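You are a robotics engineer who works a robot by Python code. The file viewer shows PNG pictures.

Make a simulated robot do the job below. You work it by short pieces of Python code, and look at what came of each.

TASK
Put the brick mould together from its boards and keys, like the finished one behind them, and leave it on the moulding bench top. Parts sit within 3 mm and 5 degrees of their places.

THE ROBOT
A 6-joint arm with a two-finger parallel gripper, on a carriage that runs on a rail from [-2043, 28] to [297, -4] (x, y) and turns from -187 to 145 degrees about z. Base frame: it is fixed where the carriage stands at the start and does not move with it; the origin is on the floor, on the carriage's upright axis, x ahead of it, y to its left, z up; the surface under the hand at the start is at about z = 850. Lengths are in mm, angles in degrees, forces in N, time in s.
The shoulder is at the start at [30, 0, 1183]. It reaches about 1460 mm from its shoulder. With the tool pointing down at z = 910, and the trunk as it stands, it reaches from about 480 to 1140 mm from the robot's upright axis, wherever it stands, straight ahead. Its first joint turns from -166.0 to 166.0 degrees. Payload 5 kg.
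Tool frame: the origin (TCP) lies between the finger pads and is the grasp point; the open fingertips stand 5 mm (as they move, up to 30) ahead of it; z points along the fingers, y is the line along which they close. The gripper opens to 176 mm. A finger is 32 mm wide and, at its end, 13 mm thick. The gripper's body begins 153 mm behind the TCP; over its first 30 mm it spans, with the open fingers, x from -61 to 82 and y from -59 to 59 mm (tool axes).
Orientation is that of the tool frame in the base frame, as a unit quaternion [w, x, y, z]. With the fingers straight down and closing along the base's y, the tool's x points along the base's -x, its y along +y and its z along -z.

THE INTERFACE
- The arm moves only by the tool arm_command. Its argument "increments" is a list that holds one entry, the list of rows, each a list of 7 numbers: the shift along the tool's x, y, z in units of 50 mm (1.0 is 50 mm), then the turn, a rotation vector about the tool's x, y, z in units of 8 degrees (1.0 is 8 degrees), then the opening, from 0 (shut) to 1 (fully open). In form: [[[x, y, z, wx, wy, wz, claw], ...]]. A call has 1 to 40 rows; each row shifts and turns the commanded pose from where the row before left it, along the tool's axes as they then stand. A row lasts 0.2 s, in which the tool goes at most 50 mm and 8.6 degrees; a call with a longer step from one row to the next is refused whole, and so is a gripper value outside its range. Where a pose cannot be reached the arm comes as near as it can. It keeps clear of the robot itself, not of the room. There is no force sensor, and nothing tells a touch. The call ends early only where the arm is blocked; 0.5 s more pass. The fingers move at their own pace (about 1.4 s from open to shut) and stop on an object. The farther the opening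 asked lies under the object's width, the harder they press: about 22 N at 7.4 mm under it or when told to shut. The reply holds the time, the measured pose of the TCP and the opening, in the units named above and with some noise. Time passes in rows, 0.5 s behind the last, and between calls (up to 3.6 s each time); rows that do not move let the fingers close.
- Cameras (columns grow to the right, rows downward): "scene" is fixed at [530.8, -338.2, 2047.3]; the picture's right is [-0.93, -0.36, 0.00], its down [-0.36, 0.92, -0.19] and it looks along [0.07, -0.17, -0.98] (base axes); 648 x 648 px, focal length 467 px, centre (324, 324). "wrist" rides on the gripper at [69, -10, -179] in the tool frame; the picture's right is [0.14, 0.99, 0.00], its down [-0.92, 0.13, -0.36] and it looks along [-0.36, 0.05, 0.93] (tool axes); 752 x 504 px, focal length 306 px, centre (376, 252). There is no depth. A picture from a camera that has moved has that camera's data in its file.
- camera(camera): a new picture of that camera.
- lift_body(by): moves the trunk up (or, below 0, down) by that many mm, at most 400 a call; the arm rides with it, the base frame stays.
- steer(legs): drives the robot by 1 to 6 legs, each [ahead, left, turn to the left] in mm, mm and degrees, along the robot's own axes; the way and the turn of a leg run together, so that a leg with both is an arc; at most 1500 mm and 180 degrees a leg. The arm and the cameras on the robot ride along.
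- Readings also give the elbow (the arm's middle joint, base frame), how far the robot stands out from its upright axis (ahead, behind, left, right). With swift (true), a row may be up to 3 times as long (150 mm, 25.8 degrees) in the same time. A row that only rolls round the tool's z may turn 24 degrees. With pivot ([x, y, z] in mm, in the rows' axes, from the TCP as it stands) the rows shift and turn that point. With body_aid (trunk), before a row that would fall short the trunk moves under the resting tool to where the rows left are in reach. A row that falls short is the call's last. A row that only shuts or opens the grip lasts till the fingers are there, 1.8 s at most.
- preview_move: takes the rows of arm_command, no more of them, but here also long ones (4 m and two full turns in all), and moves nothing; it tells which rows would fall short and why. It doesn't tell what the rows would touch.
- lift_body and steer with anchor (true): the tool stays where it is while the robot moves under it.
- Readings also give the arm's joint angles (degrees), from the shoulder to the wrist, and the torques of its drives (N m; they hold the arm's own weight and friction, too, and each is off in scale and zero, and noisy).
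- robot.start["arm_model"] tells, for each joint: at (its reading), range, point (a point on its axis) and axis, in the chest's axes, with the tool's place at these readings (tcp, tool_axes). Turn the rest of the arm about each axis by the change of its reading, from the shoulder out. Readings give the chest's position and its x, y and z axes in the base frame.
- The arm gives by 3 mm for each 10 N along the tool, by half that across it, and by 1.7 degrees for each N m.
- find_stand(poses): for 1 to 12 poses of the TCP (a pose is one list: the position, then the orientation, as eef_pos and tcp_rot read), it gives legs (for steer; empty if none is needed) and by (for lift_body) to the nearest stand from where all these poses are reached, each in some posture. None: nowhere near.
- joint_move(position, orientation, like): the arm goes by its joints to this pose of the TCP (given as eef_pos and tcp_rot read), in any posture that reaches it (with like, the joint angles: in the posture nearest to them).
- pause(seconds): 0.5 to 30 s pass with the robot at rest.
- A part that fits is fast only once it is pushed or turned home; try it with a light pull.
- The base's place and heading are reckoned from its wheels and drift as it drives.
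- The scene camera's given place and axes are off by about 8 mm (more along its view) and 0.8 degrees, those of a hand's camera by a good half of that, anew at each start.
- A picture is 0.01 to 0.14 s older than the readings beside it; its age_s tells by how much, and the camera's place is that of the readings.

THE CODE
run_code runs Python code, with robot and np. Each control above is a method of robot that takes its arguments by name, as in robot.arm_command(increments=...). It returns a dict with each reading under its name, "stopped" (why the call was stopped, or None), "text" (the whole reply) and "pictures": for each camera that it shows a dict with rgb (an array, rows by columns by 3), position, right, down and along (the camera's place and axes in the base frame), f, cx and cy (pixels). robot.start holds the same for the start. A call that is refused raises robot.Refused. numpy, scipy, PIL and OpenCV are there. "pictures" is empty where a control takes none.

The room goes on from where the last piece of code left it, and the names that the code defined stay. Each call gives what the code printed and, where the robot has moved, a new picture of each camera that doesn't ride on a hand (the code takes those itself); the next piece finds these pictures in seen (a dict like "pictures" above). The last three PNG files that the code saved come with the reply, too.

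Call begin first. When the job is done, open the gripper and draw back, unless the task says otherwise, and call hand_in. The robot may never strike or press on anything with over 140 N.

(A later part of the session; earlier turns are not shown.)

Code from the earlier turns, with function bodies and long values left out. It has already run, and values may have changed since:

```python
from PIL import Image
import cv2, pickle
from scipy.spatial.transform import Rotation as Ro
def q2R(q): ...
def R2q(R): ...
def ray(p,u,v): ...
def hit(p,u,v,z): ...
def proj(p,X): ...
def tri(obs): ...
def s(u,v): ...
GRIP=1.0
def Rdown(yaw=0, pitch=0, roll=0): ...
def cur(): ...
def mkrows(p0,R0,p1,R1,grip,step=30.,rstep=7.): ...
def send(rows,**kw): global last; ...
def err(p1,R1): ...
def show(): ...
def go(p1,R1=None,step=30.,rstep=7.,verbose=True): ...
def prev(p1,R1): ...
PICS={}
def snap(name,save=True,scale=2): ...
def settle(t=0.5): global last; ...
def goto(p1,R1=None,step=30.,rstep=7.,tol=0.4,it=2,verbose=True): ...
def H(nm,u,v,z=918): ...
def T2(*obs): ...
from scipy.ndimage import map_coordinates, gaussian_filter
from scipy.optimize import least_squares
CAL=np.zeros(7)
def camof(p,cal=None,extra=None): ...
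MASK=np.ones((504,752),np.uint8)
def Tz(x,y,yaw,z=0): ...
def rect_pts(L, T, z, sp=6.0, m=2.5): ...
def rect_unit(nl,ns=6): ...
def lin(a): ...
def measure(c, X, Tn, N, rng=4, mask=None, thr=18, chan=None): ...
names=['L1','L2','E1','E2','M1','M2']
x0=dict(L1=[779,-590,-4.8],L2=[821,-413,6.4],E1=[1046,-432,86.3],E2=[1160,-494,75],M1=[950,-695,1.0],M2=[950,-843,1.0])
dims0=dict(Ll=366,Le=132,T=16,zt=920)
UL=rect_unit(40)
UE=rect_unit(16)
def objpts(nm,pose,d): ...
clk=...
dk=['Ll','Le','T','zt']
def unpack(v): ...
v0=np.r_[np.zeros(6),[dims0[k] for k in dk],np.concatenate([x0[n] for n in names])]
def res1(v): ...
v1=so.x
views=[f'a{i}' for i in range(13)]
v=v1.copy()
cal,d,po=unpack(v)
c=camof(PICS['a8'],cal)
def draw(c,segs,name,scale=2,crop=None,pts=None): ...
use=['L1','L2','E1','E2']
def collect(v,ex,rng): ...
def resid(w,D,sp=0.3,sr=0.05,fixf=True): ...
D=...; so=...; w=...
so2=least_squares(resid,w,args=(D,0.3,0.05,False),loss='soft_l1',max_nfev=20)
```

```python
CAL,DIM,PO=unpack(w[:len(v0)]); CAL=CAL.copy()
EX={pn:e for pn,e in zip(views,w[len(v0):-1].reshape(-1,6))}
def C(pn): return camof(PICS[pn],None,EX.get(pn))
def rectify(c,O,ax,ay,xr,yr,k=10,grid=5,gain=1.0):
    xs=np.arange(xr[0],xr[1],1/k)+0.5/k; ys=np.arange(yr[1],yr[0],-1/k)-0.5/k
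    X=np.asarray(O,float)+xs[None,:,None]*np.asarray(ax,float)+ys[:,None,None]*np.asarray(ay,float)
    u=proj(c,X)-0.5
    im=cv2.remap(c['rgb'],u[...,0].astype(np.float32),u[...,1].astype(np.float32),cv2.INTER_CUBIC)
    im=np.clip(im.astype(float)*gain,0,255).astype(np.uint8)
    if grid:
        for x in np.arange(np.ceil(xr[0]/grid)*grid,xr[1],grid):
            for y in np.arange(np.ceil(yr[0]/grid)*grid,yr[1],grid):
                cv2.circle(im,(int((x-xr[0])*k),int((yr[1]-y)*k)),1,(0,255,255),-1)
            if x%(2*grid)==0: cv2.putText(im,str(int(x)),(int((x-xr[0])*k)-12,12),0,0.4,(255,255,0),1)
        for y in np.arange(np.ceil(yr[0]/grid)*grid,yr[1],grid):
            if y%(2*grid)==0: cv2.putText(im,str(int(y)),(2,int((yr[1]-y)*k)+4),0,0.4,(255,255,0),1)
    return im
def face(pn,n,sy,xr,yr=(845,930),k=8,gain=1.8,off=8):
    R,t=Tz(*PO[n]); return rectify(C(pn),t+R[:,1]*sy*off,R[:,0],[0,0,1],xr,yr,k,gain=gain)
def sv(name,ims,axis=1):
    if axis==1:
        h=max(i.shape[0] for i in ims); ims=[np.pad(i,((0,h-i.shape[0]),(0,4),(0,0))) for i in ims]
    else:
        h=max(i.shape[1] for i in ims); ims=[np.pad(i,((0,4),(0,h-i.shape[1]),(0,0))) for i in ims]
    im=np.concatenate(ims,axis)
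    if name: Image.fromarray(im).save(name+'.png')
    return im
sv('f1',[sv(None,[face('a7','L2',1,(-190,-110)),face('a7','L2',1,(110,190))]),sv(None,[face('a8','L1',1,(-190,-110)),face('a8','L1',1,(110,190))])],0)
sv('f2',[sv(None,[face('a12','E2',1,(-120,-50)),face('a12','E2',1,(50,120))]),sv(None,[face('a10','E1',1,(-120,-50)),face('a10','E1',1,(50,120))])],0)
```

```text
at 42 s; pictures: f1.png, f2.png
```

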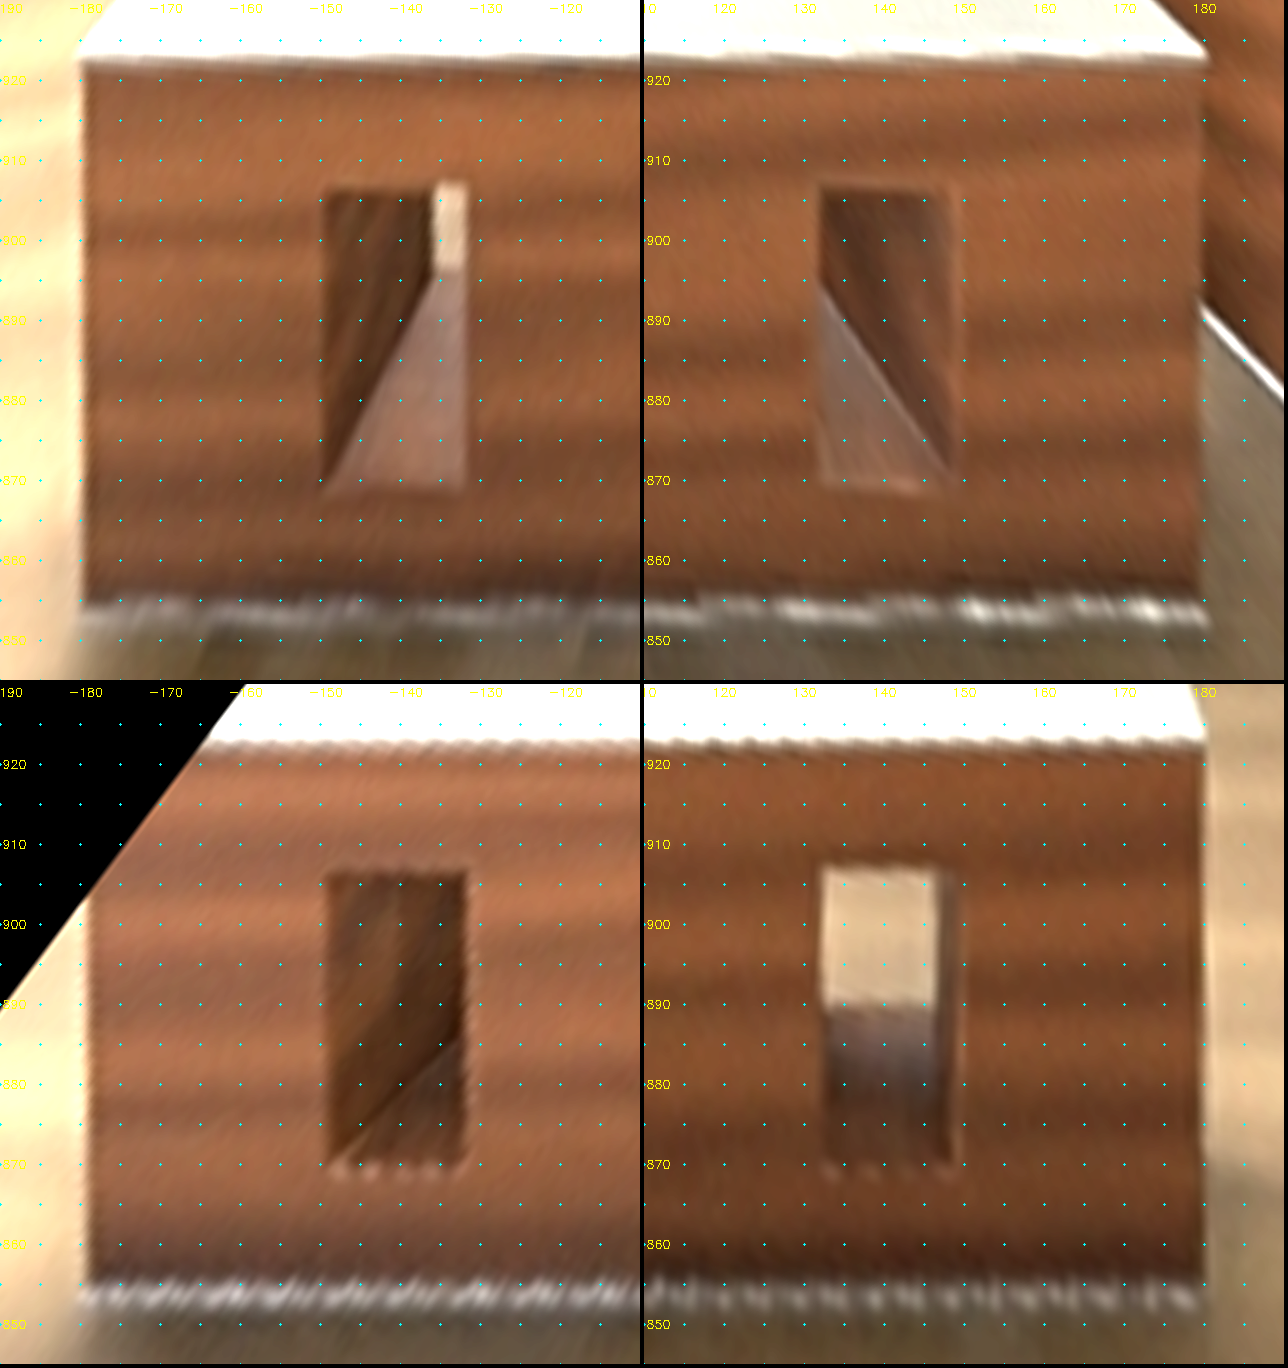

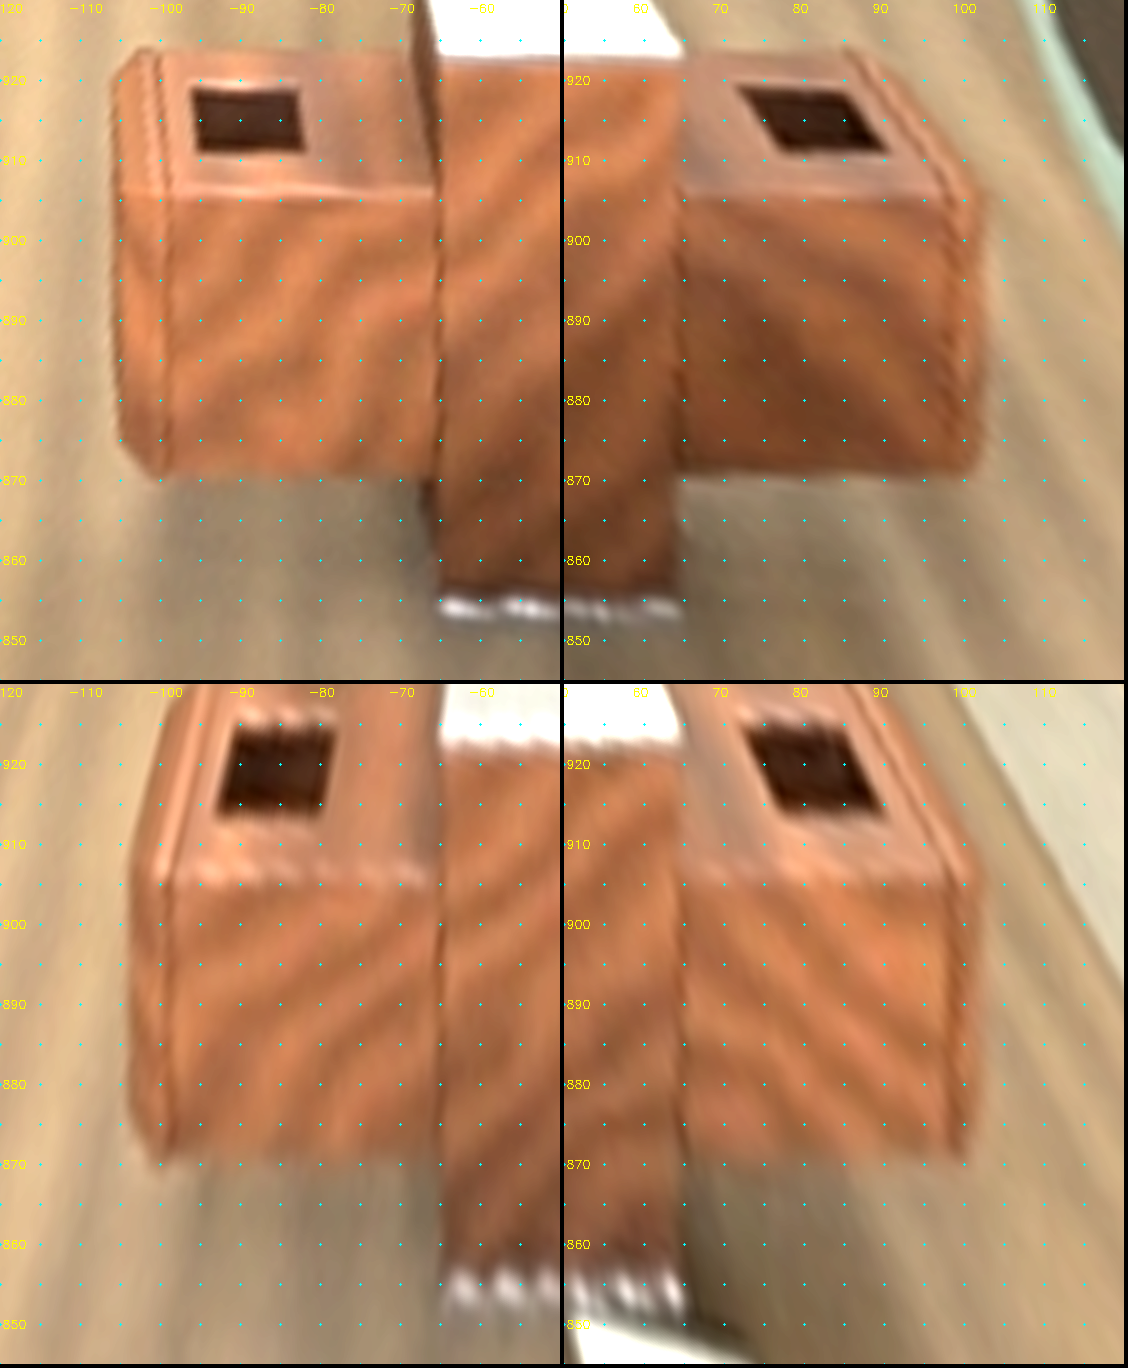

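```python
def top(pn,n,z,xr,yr=(-15,15),k=12,gain=1.8):
    R,t=Tz(*PO[n],z); return rectify(C(pn),t,R[:,0],R[:,1],xr,yr,k,gain=gain)
sv('f1',[sv(None,[top(pn,n,905.7,(-112,-58)),top(pn,n,905.7,(58,112))]) for pn,n in [('a3','E1'),('a4','E1'),('a5','E1'),('a12','E2')]],0)
for nm,p,R in [('k0',[560,-520,1040],Rdown(0)),('k1',[420,-520,1020],Rdown(-60)),('k2',[440,-540,1020],Rdown(-120))]:
    t=prev(p,R)
    if 'every row' not in t: print(nm,t); continue
    go(p,R); settle(1.0); show(); snap(nm,save=nm!='k0')
```

```text
go [ 560 -520 1040] err [-0.1 -1.4  0.5] [-0.34  0.46 -0.11]
t 45.8 pos [ 560.5 -520.9 1040.8] q [0.0, -0.002, 1.0, 0.002] w 176.0 J [64.1, 23.7, 0.0, 126.5, 0.2, 29.9, -64.7] T [1.46, -46.99, 0.83, -15.7, -0.22, 0.31, -0.08]
go [ 420 -520 1020] err [ 2.  -1.1 -0.7] [-0.04  0.16  0.26]
t 49.3 pos [ 418.  -519.  1020.8] q [0.0, 0.501, 0.865, 0.001] w 176.0 J [78.1, 22.9, 0.0, 133.1, 0.3, 24.2, -18.4] T [0.27, -44.08, 0.4, -13.57, -0.28, 0.43, -0.02]
go [ 440 -540 1020] err [-1.1  0.7  0.8] [ 0.33 -0.34 -0.  ]
t 52.6 pos [ 441.1 -540.7 1019.1] q [0.001, 0.865, 0.502, -0.003] w 176.0 J [76.1, 24.2, 0.0, 130.2, -0.5, 25.3, 44.0] T [0.84, -45.68, -0.61, -12.92, -0.23, 0.42, 0.03]
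at 53 s; pictures: scene, f1.png, k1.png, k2.png
```

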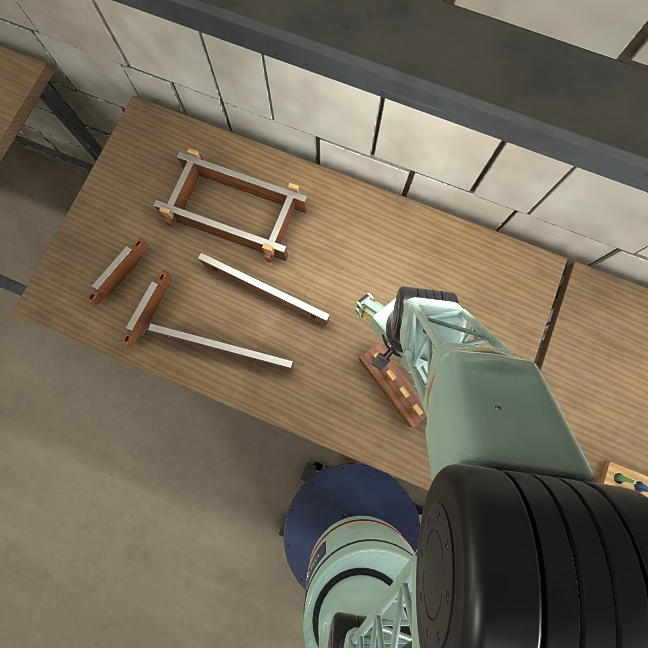

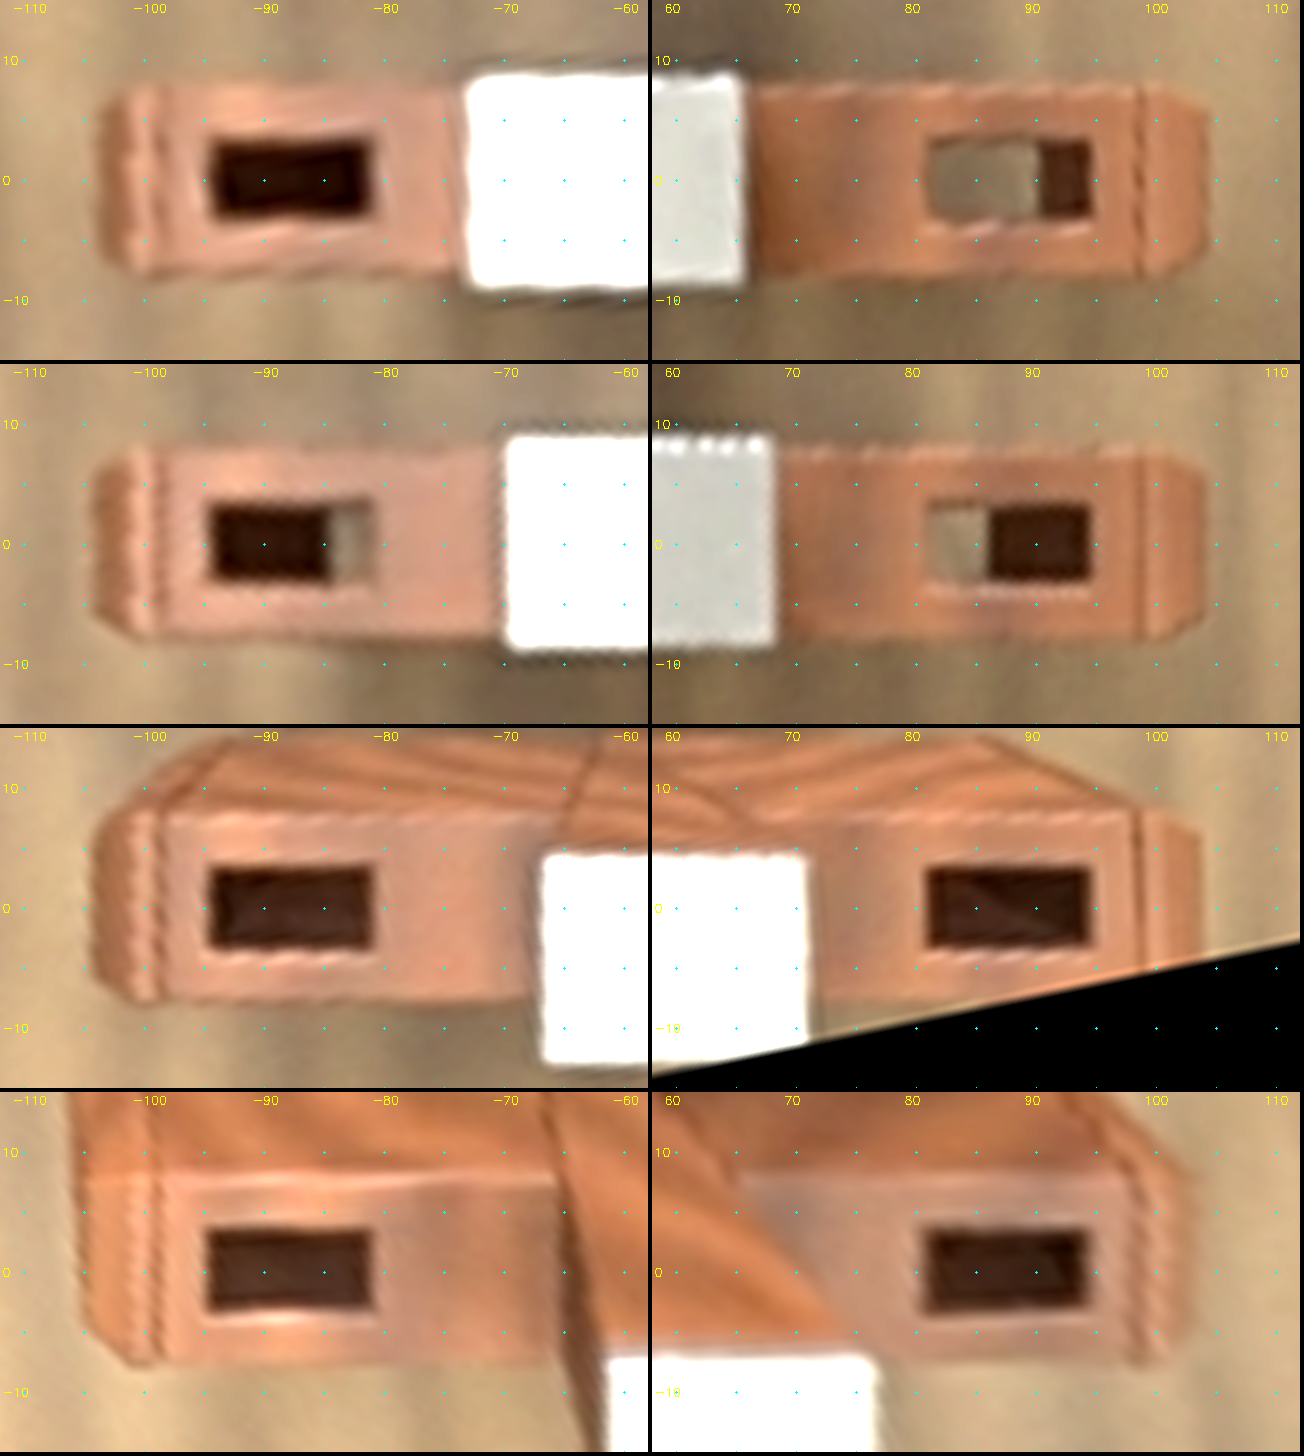

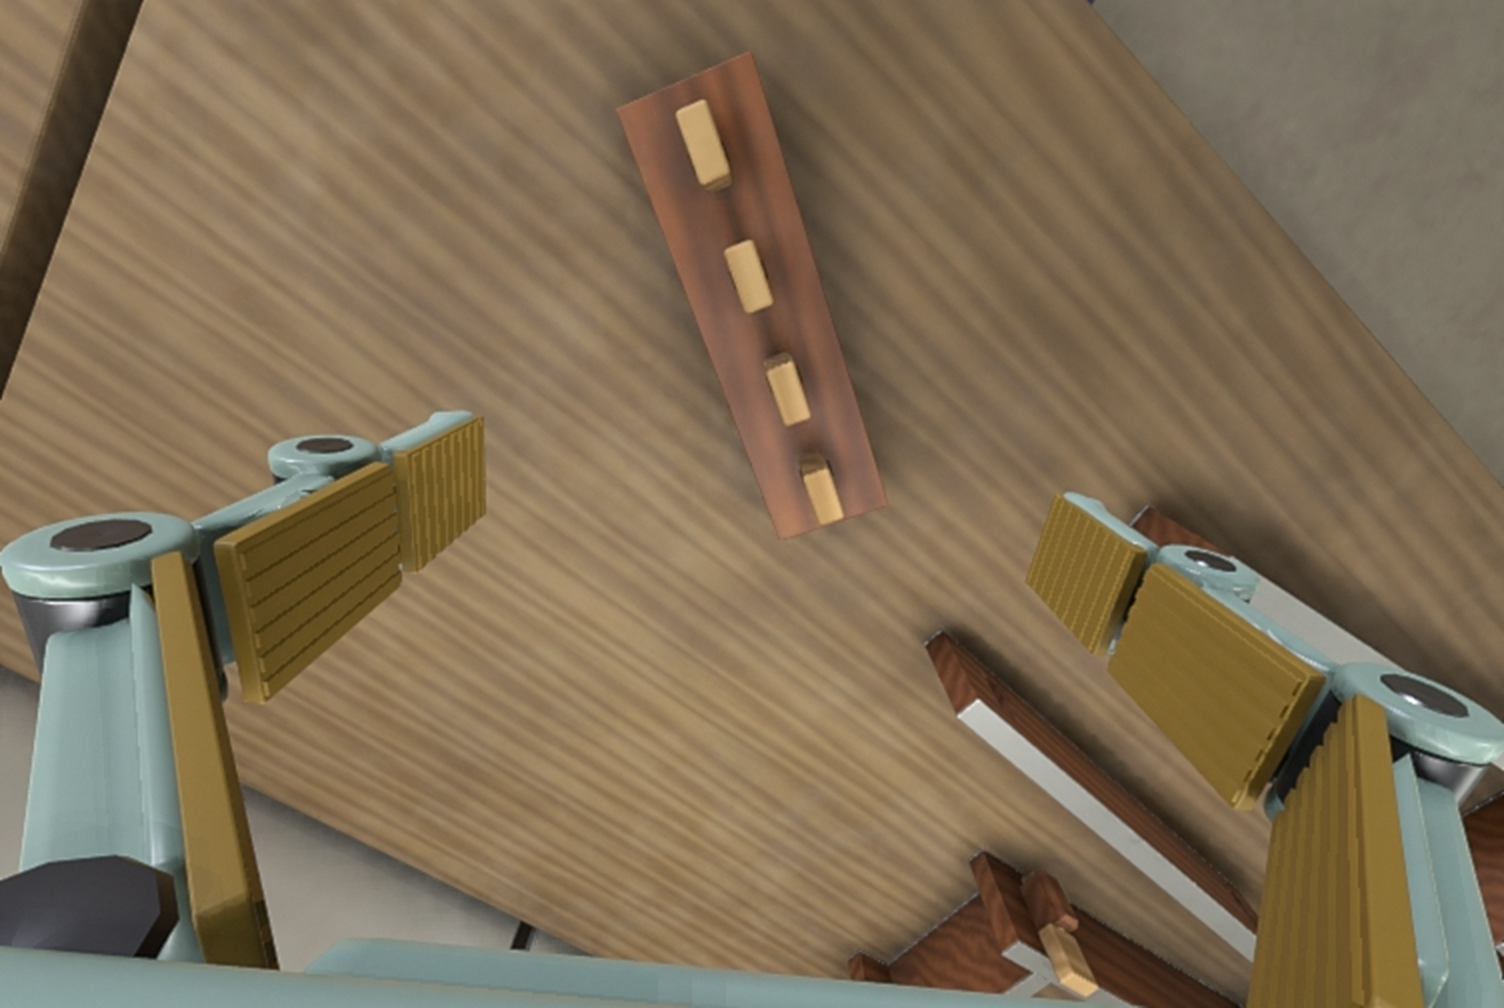

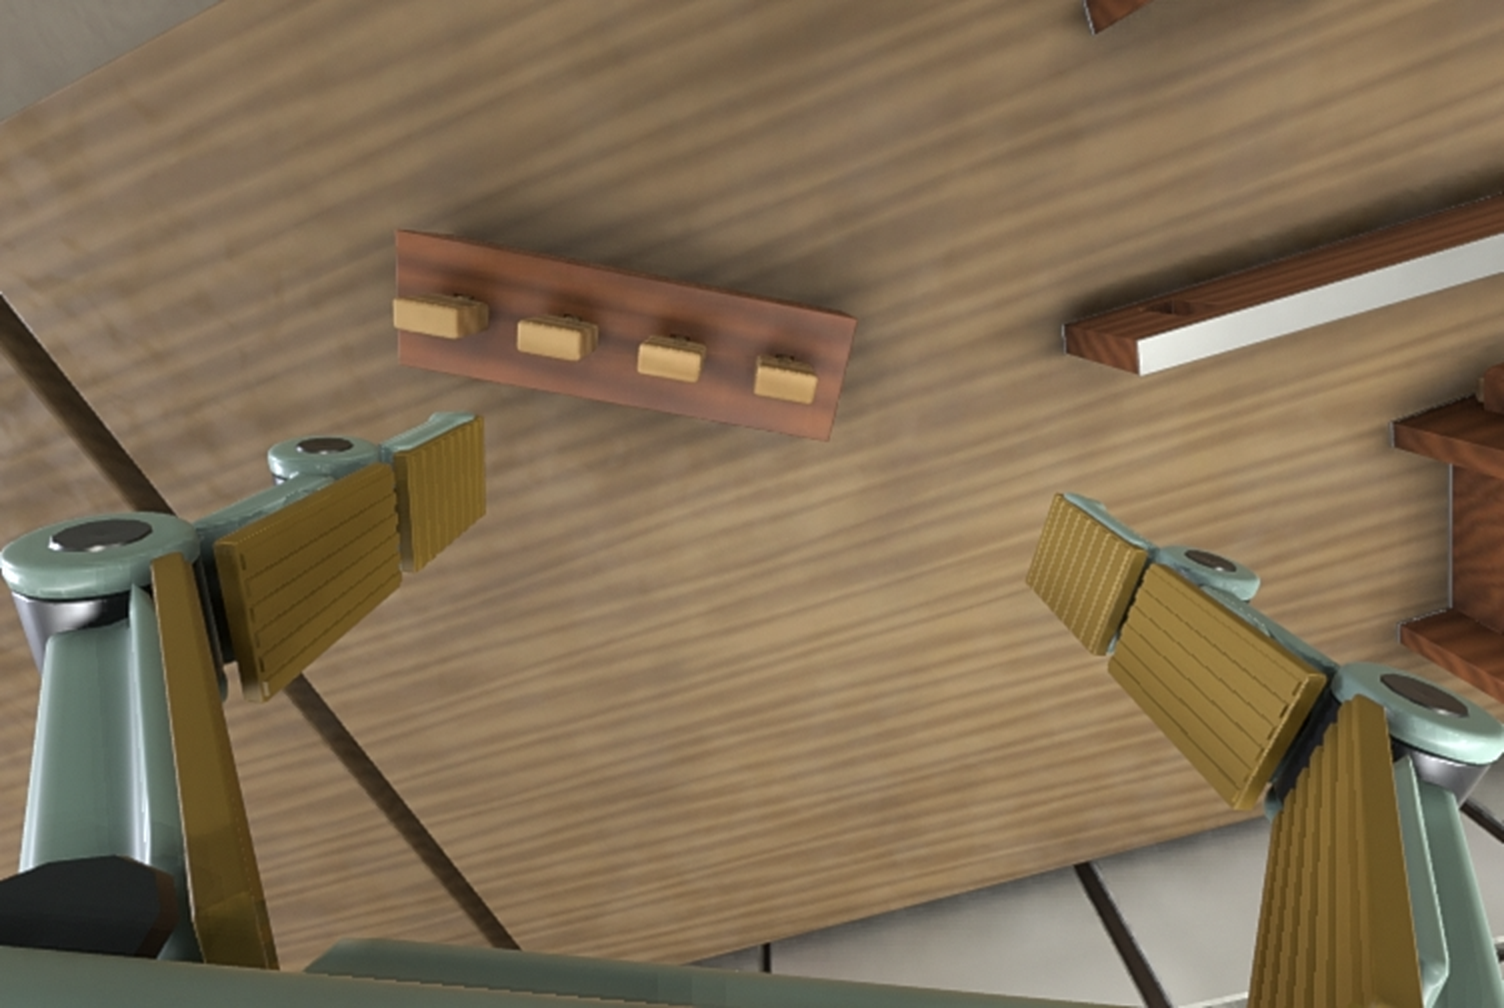

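```python
def crop(pn,u,v,h=45,k=5,gain=1.3):
    im=Image.fromarray(PICS[pn]['rgb']).crop((u//2-h,v//2-h,u//2+h,v//2+h)).resize((2*h*k,2*h*k),Image.BICUBIC)
    return np.clip(np.array(im)*gain,0,255).astype(np.uint8)
sv('f1',[sv(None,[crop('a0',365,135),crop('a11',330,320),crop('a6',1090,780)]),sv(None,[crop('a8',540,475),crop('a3',765,780),crop('a5',1290,40)]),sv(None,[crop('k2',445,315),crop('k2',730,370),crop('a7',60,400)])],0)
Image.fromarray(PICS['k0']['rgb']).resize((1504,1008),Image.LANCZOS).save('k0.png')
Image.fromarray(PICS['a9']['rgb']).resize((1504,1008),Image.LANCZOS).save('a9.png')
```

```text
at 53 s; pictures: f1.png, k0.png, a9.png
```

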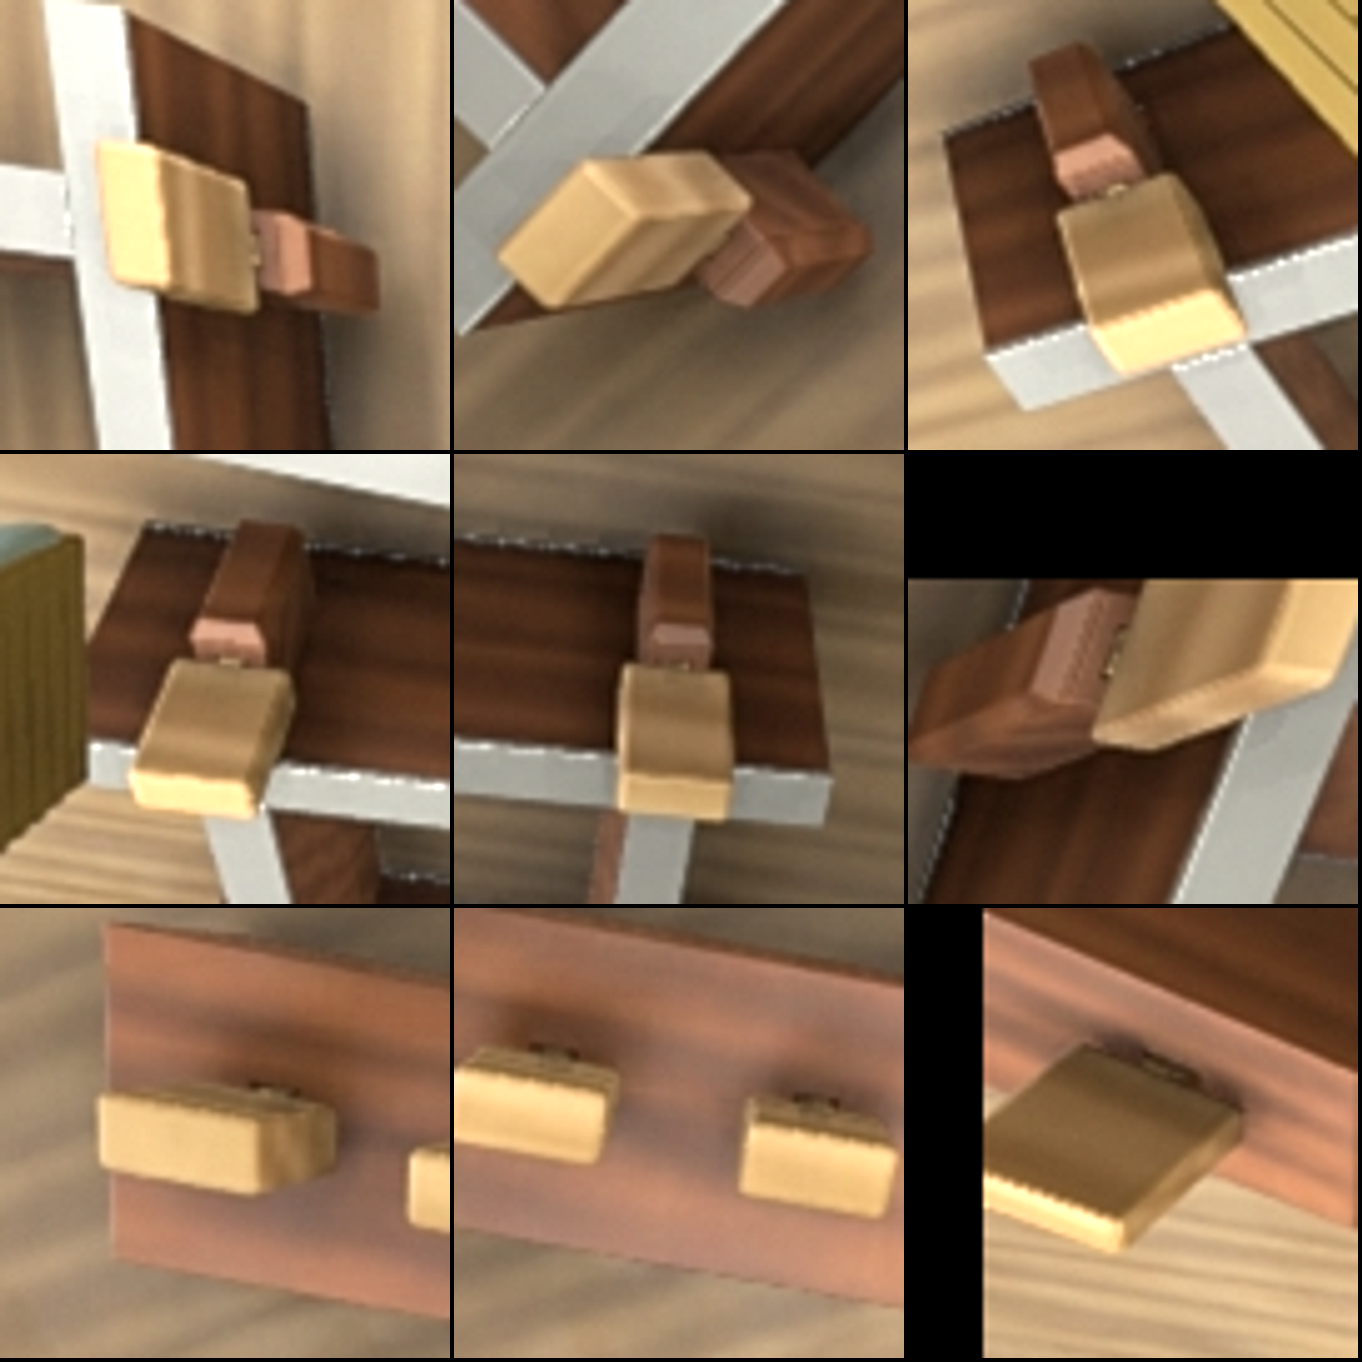

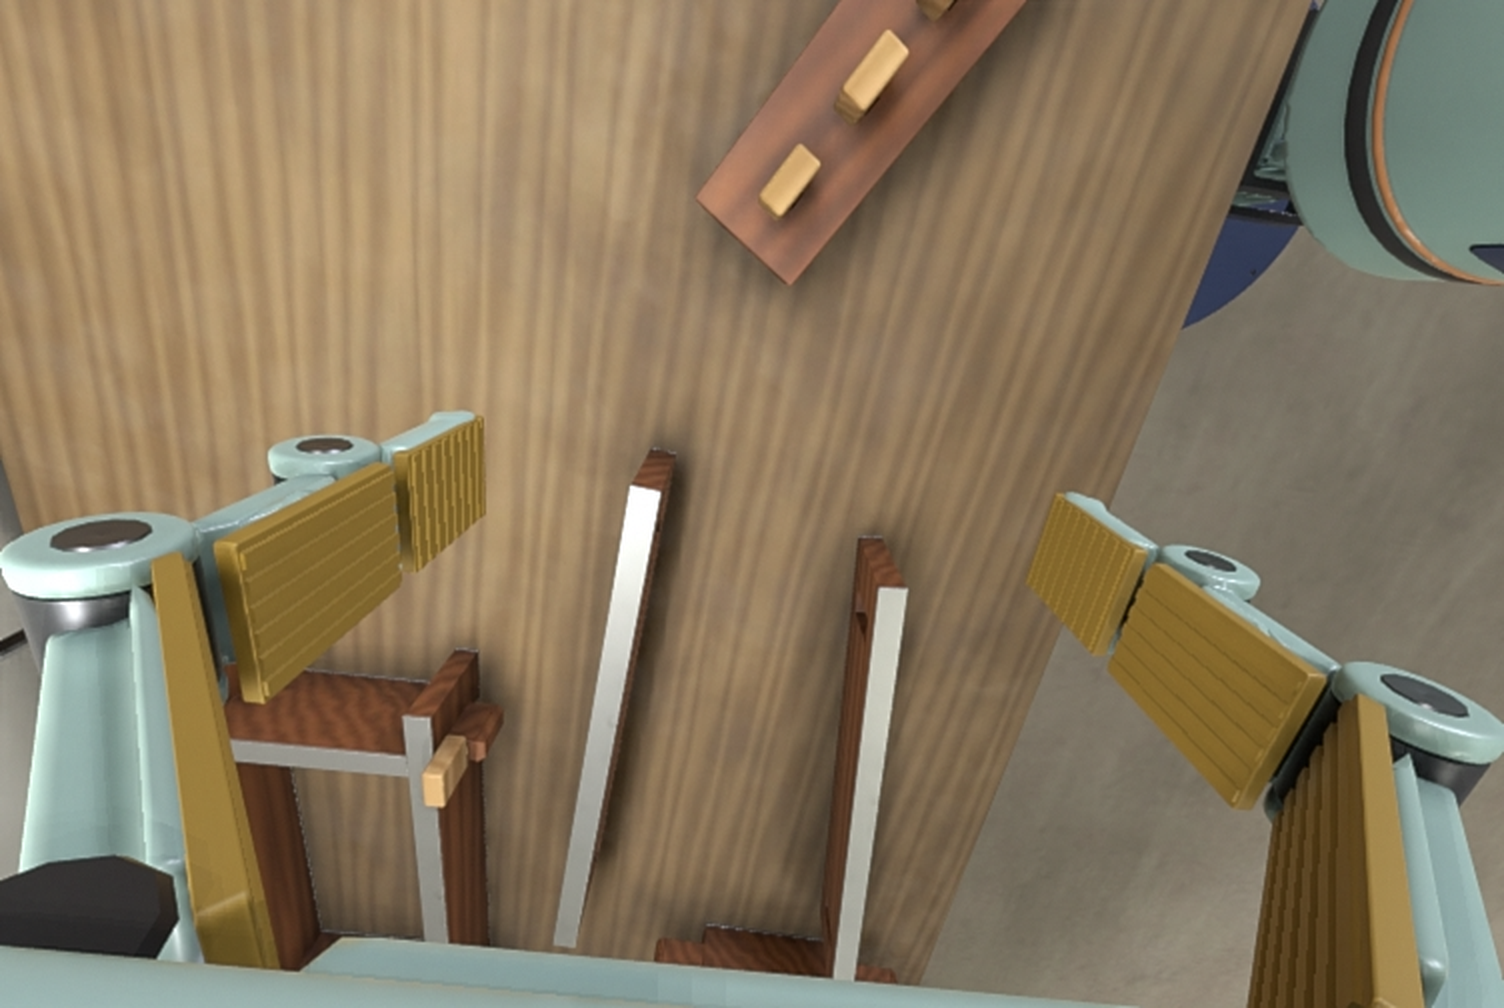

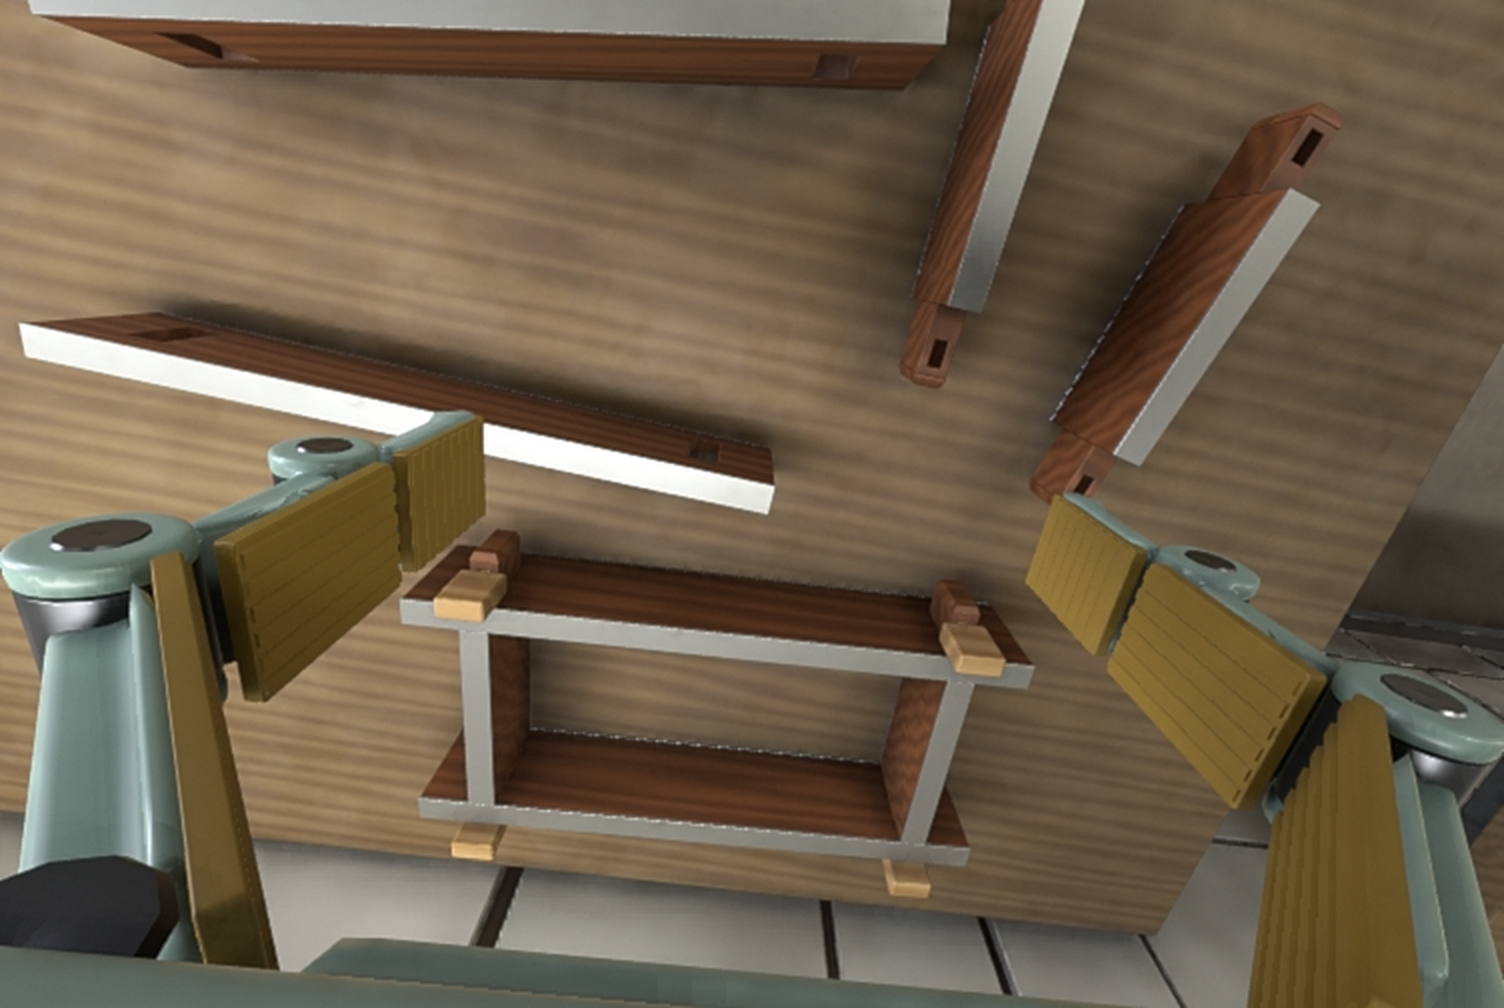

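```python
def fitobj(n,pose,cams,rngs=(6,3,2),d=None,zfree=False,mask=MASK,sel=None):
    d=dict(DIM if d is None else d); x=np.r_[pose,d['zt']] if zfree else np.array(pose,float)
    def pts(x):
        dd=dict(d); 
        if zfree: dd['zt']=x[3]
        return objpts(n,x[:3],dd)
    for rng in rngs:
        X,Tn,N=pts(x); D=[]
        for c in cams:
            ok,q,nn=measure(c,X,Tn,N,rng,mask)
            if sel is not None: ok&=sel
            D.append((c,ok,q[ok],nn[ok]))
        xs=x.copy()
        def f(x):
            X=pts(x)[0]
            return np.concatenate([((proj(c,X[ok])-q)*nn).sum(1)/0.3 for c,ok,q,nn in D]+[(x-xs)*0.02])
        so=least_squares(f,x,loss='cauchy'); x=so.x
    return x,[int(k[1].sum()) for k in D],float(np.median(np.abs(so.fun))*0.3)
c=C('a9')
print([hit(c,u/2,w_/2,DIM['zt']) for u,w_ in [(400,599),(403,623),(1034,666),(1029,687),(418,798),(420,817),(969,848),(966,864)]])
print([hit(c,u/2,w_/2,DIM['zt']) for u,w_ in [(459,631),(488,633),(467,803),(494,805),(945,680),(974,683),(901,842),(925,844)]])
def T3(*obs): return tri([(C(n),u/2,v/2) for n,u,v in obs])
def cc(u,v,x,y,h=45,k=5): return (2*(u//2-h+x/k),2*(v//2-h+y/k))
print('model key near-left top corners')
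print(T3(('a9',433,597),('a8',503,510),('a0',*cc(365,135,158,147)),('a6',*cc(1090,780,1096-908,328)),('k0',446,768)))
print(T3(('a9',486,602),('a8',553,514),('a0',*cc(365,135,166,285)),('a6',*cc(1090,780,1222-908,287)),('k0',446,806)))
print('rack keys')
print(T3(('k0',791,182),('k1',825,496),('k2',786,386),('a6',474,802)))
print(T3(('k0',875,72),('k1',789,394),('k2',669,363),('a6',414,793)))
print(T3(('k1',749,276),('k2',549,342),('a6',358,784)))
print(T3(('k1',703,142),('k2',425,317),('a6',305,776)))
print('rack corners',T3(('k0',790,285),('k1',887,504),('k2',856,319)),T3(('k0',697,200),('k1',781,539),('k2',829,441)),T3(('k1',751,53),('k2',397,230)),T3(('k1',617,109),('k2',400,363)))
```

```text
[array([ 770.21, -689.43,  923.35]), array([ 770.87, -704.83,  923.35]), array([1129.09, -682.67,  923.35]), array([1130.72, -697.29,  923.35]), array([ 772.11, -835.2 ,  923.35]), array([ 772.51, -851.51,  923.35]), array([1130.8 , -828.06,  923.35]), array([1132.78, -842.67,  923.35])]
[array([ 801.72, -705.69,  923.35]), array([ 817.85, -704.72,  923.35]), array([ 802.86, -835.07,  923.35]), array([ 819.91, -834.34,  923.35]), array([1080.8 , -699.43,  923.35]), array([1098.09, -699.09,  923.35]), array([1084.99, -829.12,  923.35]), array([1101.08, -828.64,  923.35])]
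model key near-left top corners
(array([ 796.04, -676.48,  936.64]), [1.0201268241388919, 1.1127215527756151, 0.5332603316904981, 2.126594275243129, 2.8685765490682105])
(array([ 822.43, -675.46,  937.86]), [0.5430939011448556, 1.0195617063564948, 2.568507357946522, 0.924155208888874, 1.2053997966053764])
rack keys
(array([ 457.24, -523.59,  935.72]), [1.4174424253462885, 0.47995608143491586, 1.177348310200481, 0.652941336375135])
(array([ 414.76, -496.98,  935.89]), [0.9006420917523991, 0.34725553653829383, 0.45113820009024375, 0.5562049047457168])
(array([ 371.8 , -470.38,  935.64]), [1.1149384879827329, 0.3026892577088288, 0.4411169889042241])
(array([ 329.64, -443.39,  936.18]), [0.9362791653574578, 0.5184637509290181, 0.6396359064248771])
rack corners (array([ 497.39, -514.11,  901.09]), [0.3894707613283566, 0.1177236386892264, 0.31558778291824635]) (array([ 466.47, -563.92,  901.14]), [1.1761169416120154, 0.3860905649991864, 0.9421341816590122]) (array([ 320.63, -402.39,  900.08]), [0.4807958212805856, 0.4634163463236067]) (array([ 287.64, -452.07,  897.97]), [0.3126062994331452, 0.28295646876582986])
at 53 s; pictures: none, as the robot has not moved
```

```python
def grip(wmm,n=1):
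    global GRIP
    GRIP=float(np.clip(wmm/176.,0,1)); send([[0,0,0,0,0,0,GRIP]]*n); settle()
go([500,-650,1040],Rdown(-90)); settle()
for wm in (50,16,0):
    grip(wm); show(); snap(f'g{wm}')
```

```text
go [ 500 -650 1040] err [0.5 0.8 0.3] [-0.41 -0.24 -0.16]
t 56.7 pos [ 499.3 -650.8 1039.4] q [-0.002, 0.707, 0.707, 0.0] w 49.4 J [73.6, 29.7, 0.0, 114.0, -0.1, 36.5, 16.3] T [0.73, -55.74, -0.31, -16.97, -0.18, 0.36, 0.02]
t 58.0 pos [ 499.3 -650.8 1039.4] q [-0.002, 0.707, 0.707, 0.0] w 15.6 J [73.6, 29.7, 0.0, 114.0, -0.1, 36.5, 16.3] T [0.74, -55.99, -0.03, -16.55, 0.05, 0.35, -0.09]
t 59.1 pos [ 499.3 -650.8 1039.4] q [-0.002, 0.707, 0.707, 0.0] w 0.2 J [73.6, 29.7, 0.0, 114.0, -0.1, 36.5, 16.3] T [1.68, -54.78, -1.2, -16.21, -0.17, 0.31, -0.07]
at 59 s; pictures: scene, g50.png, g16.png, g0.png
```

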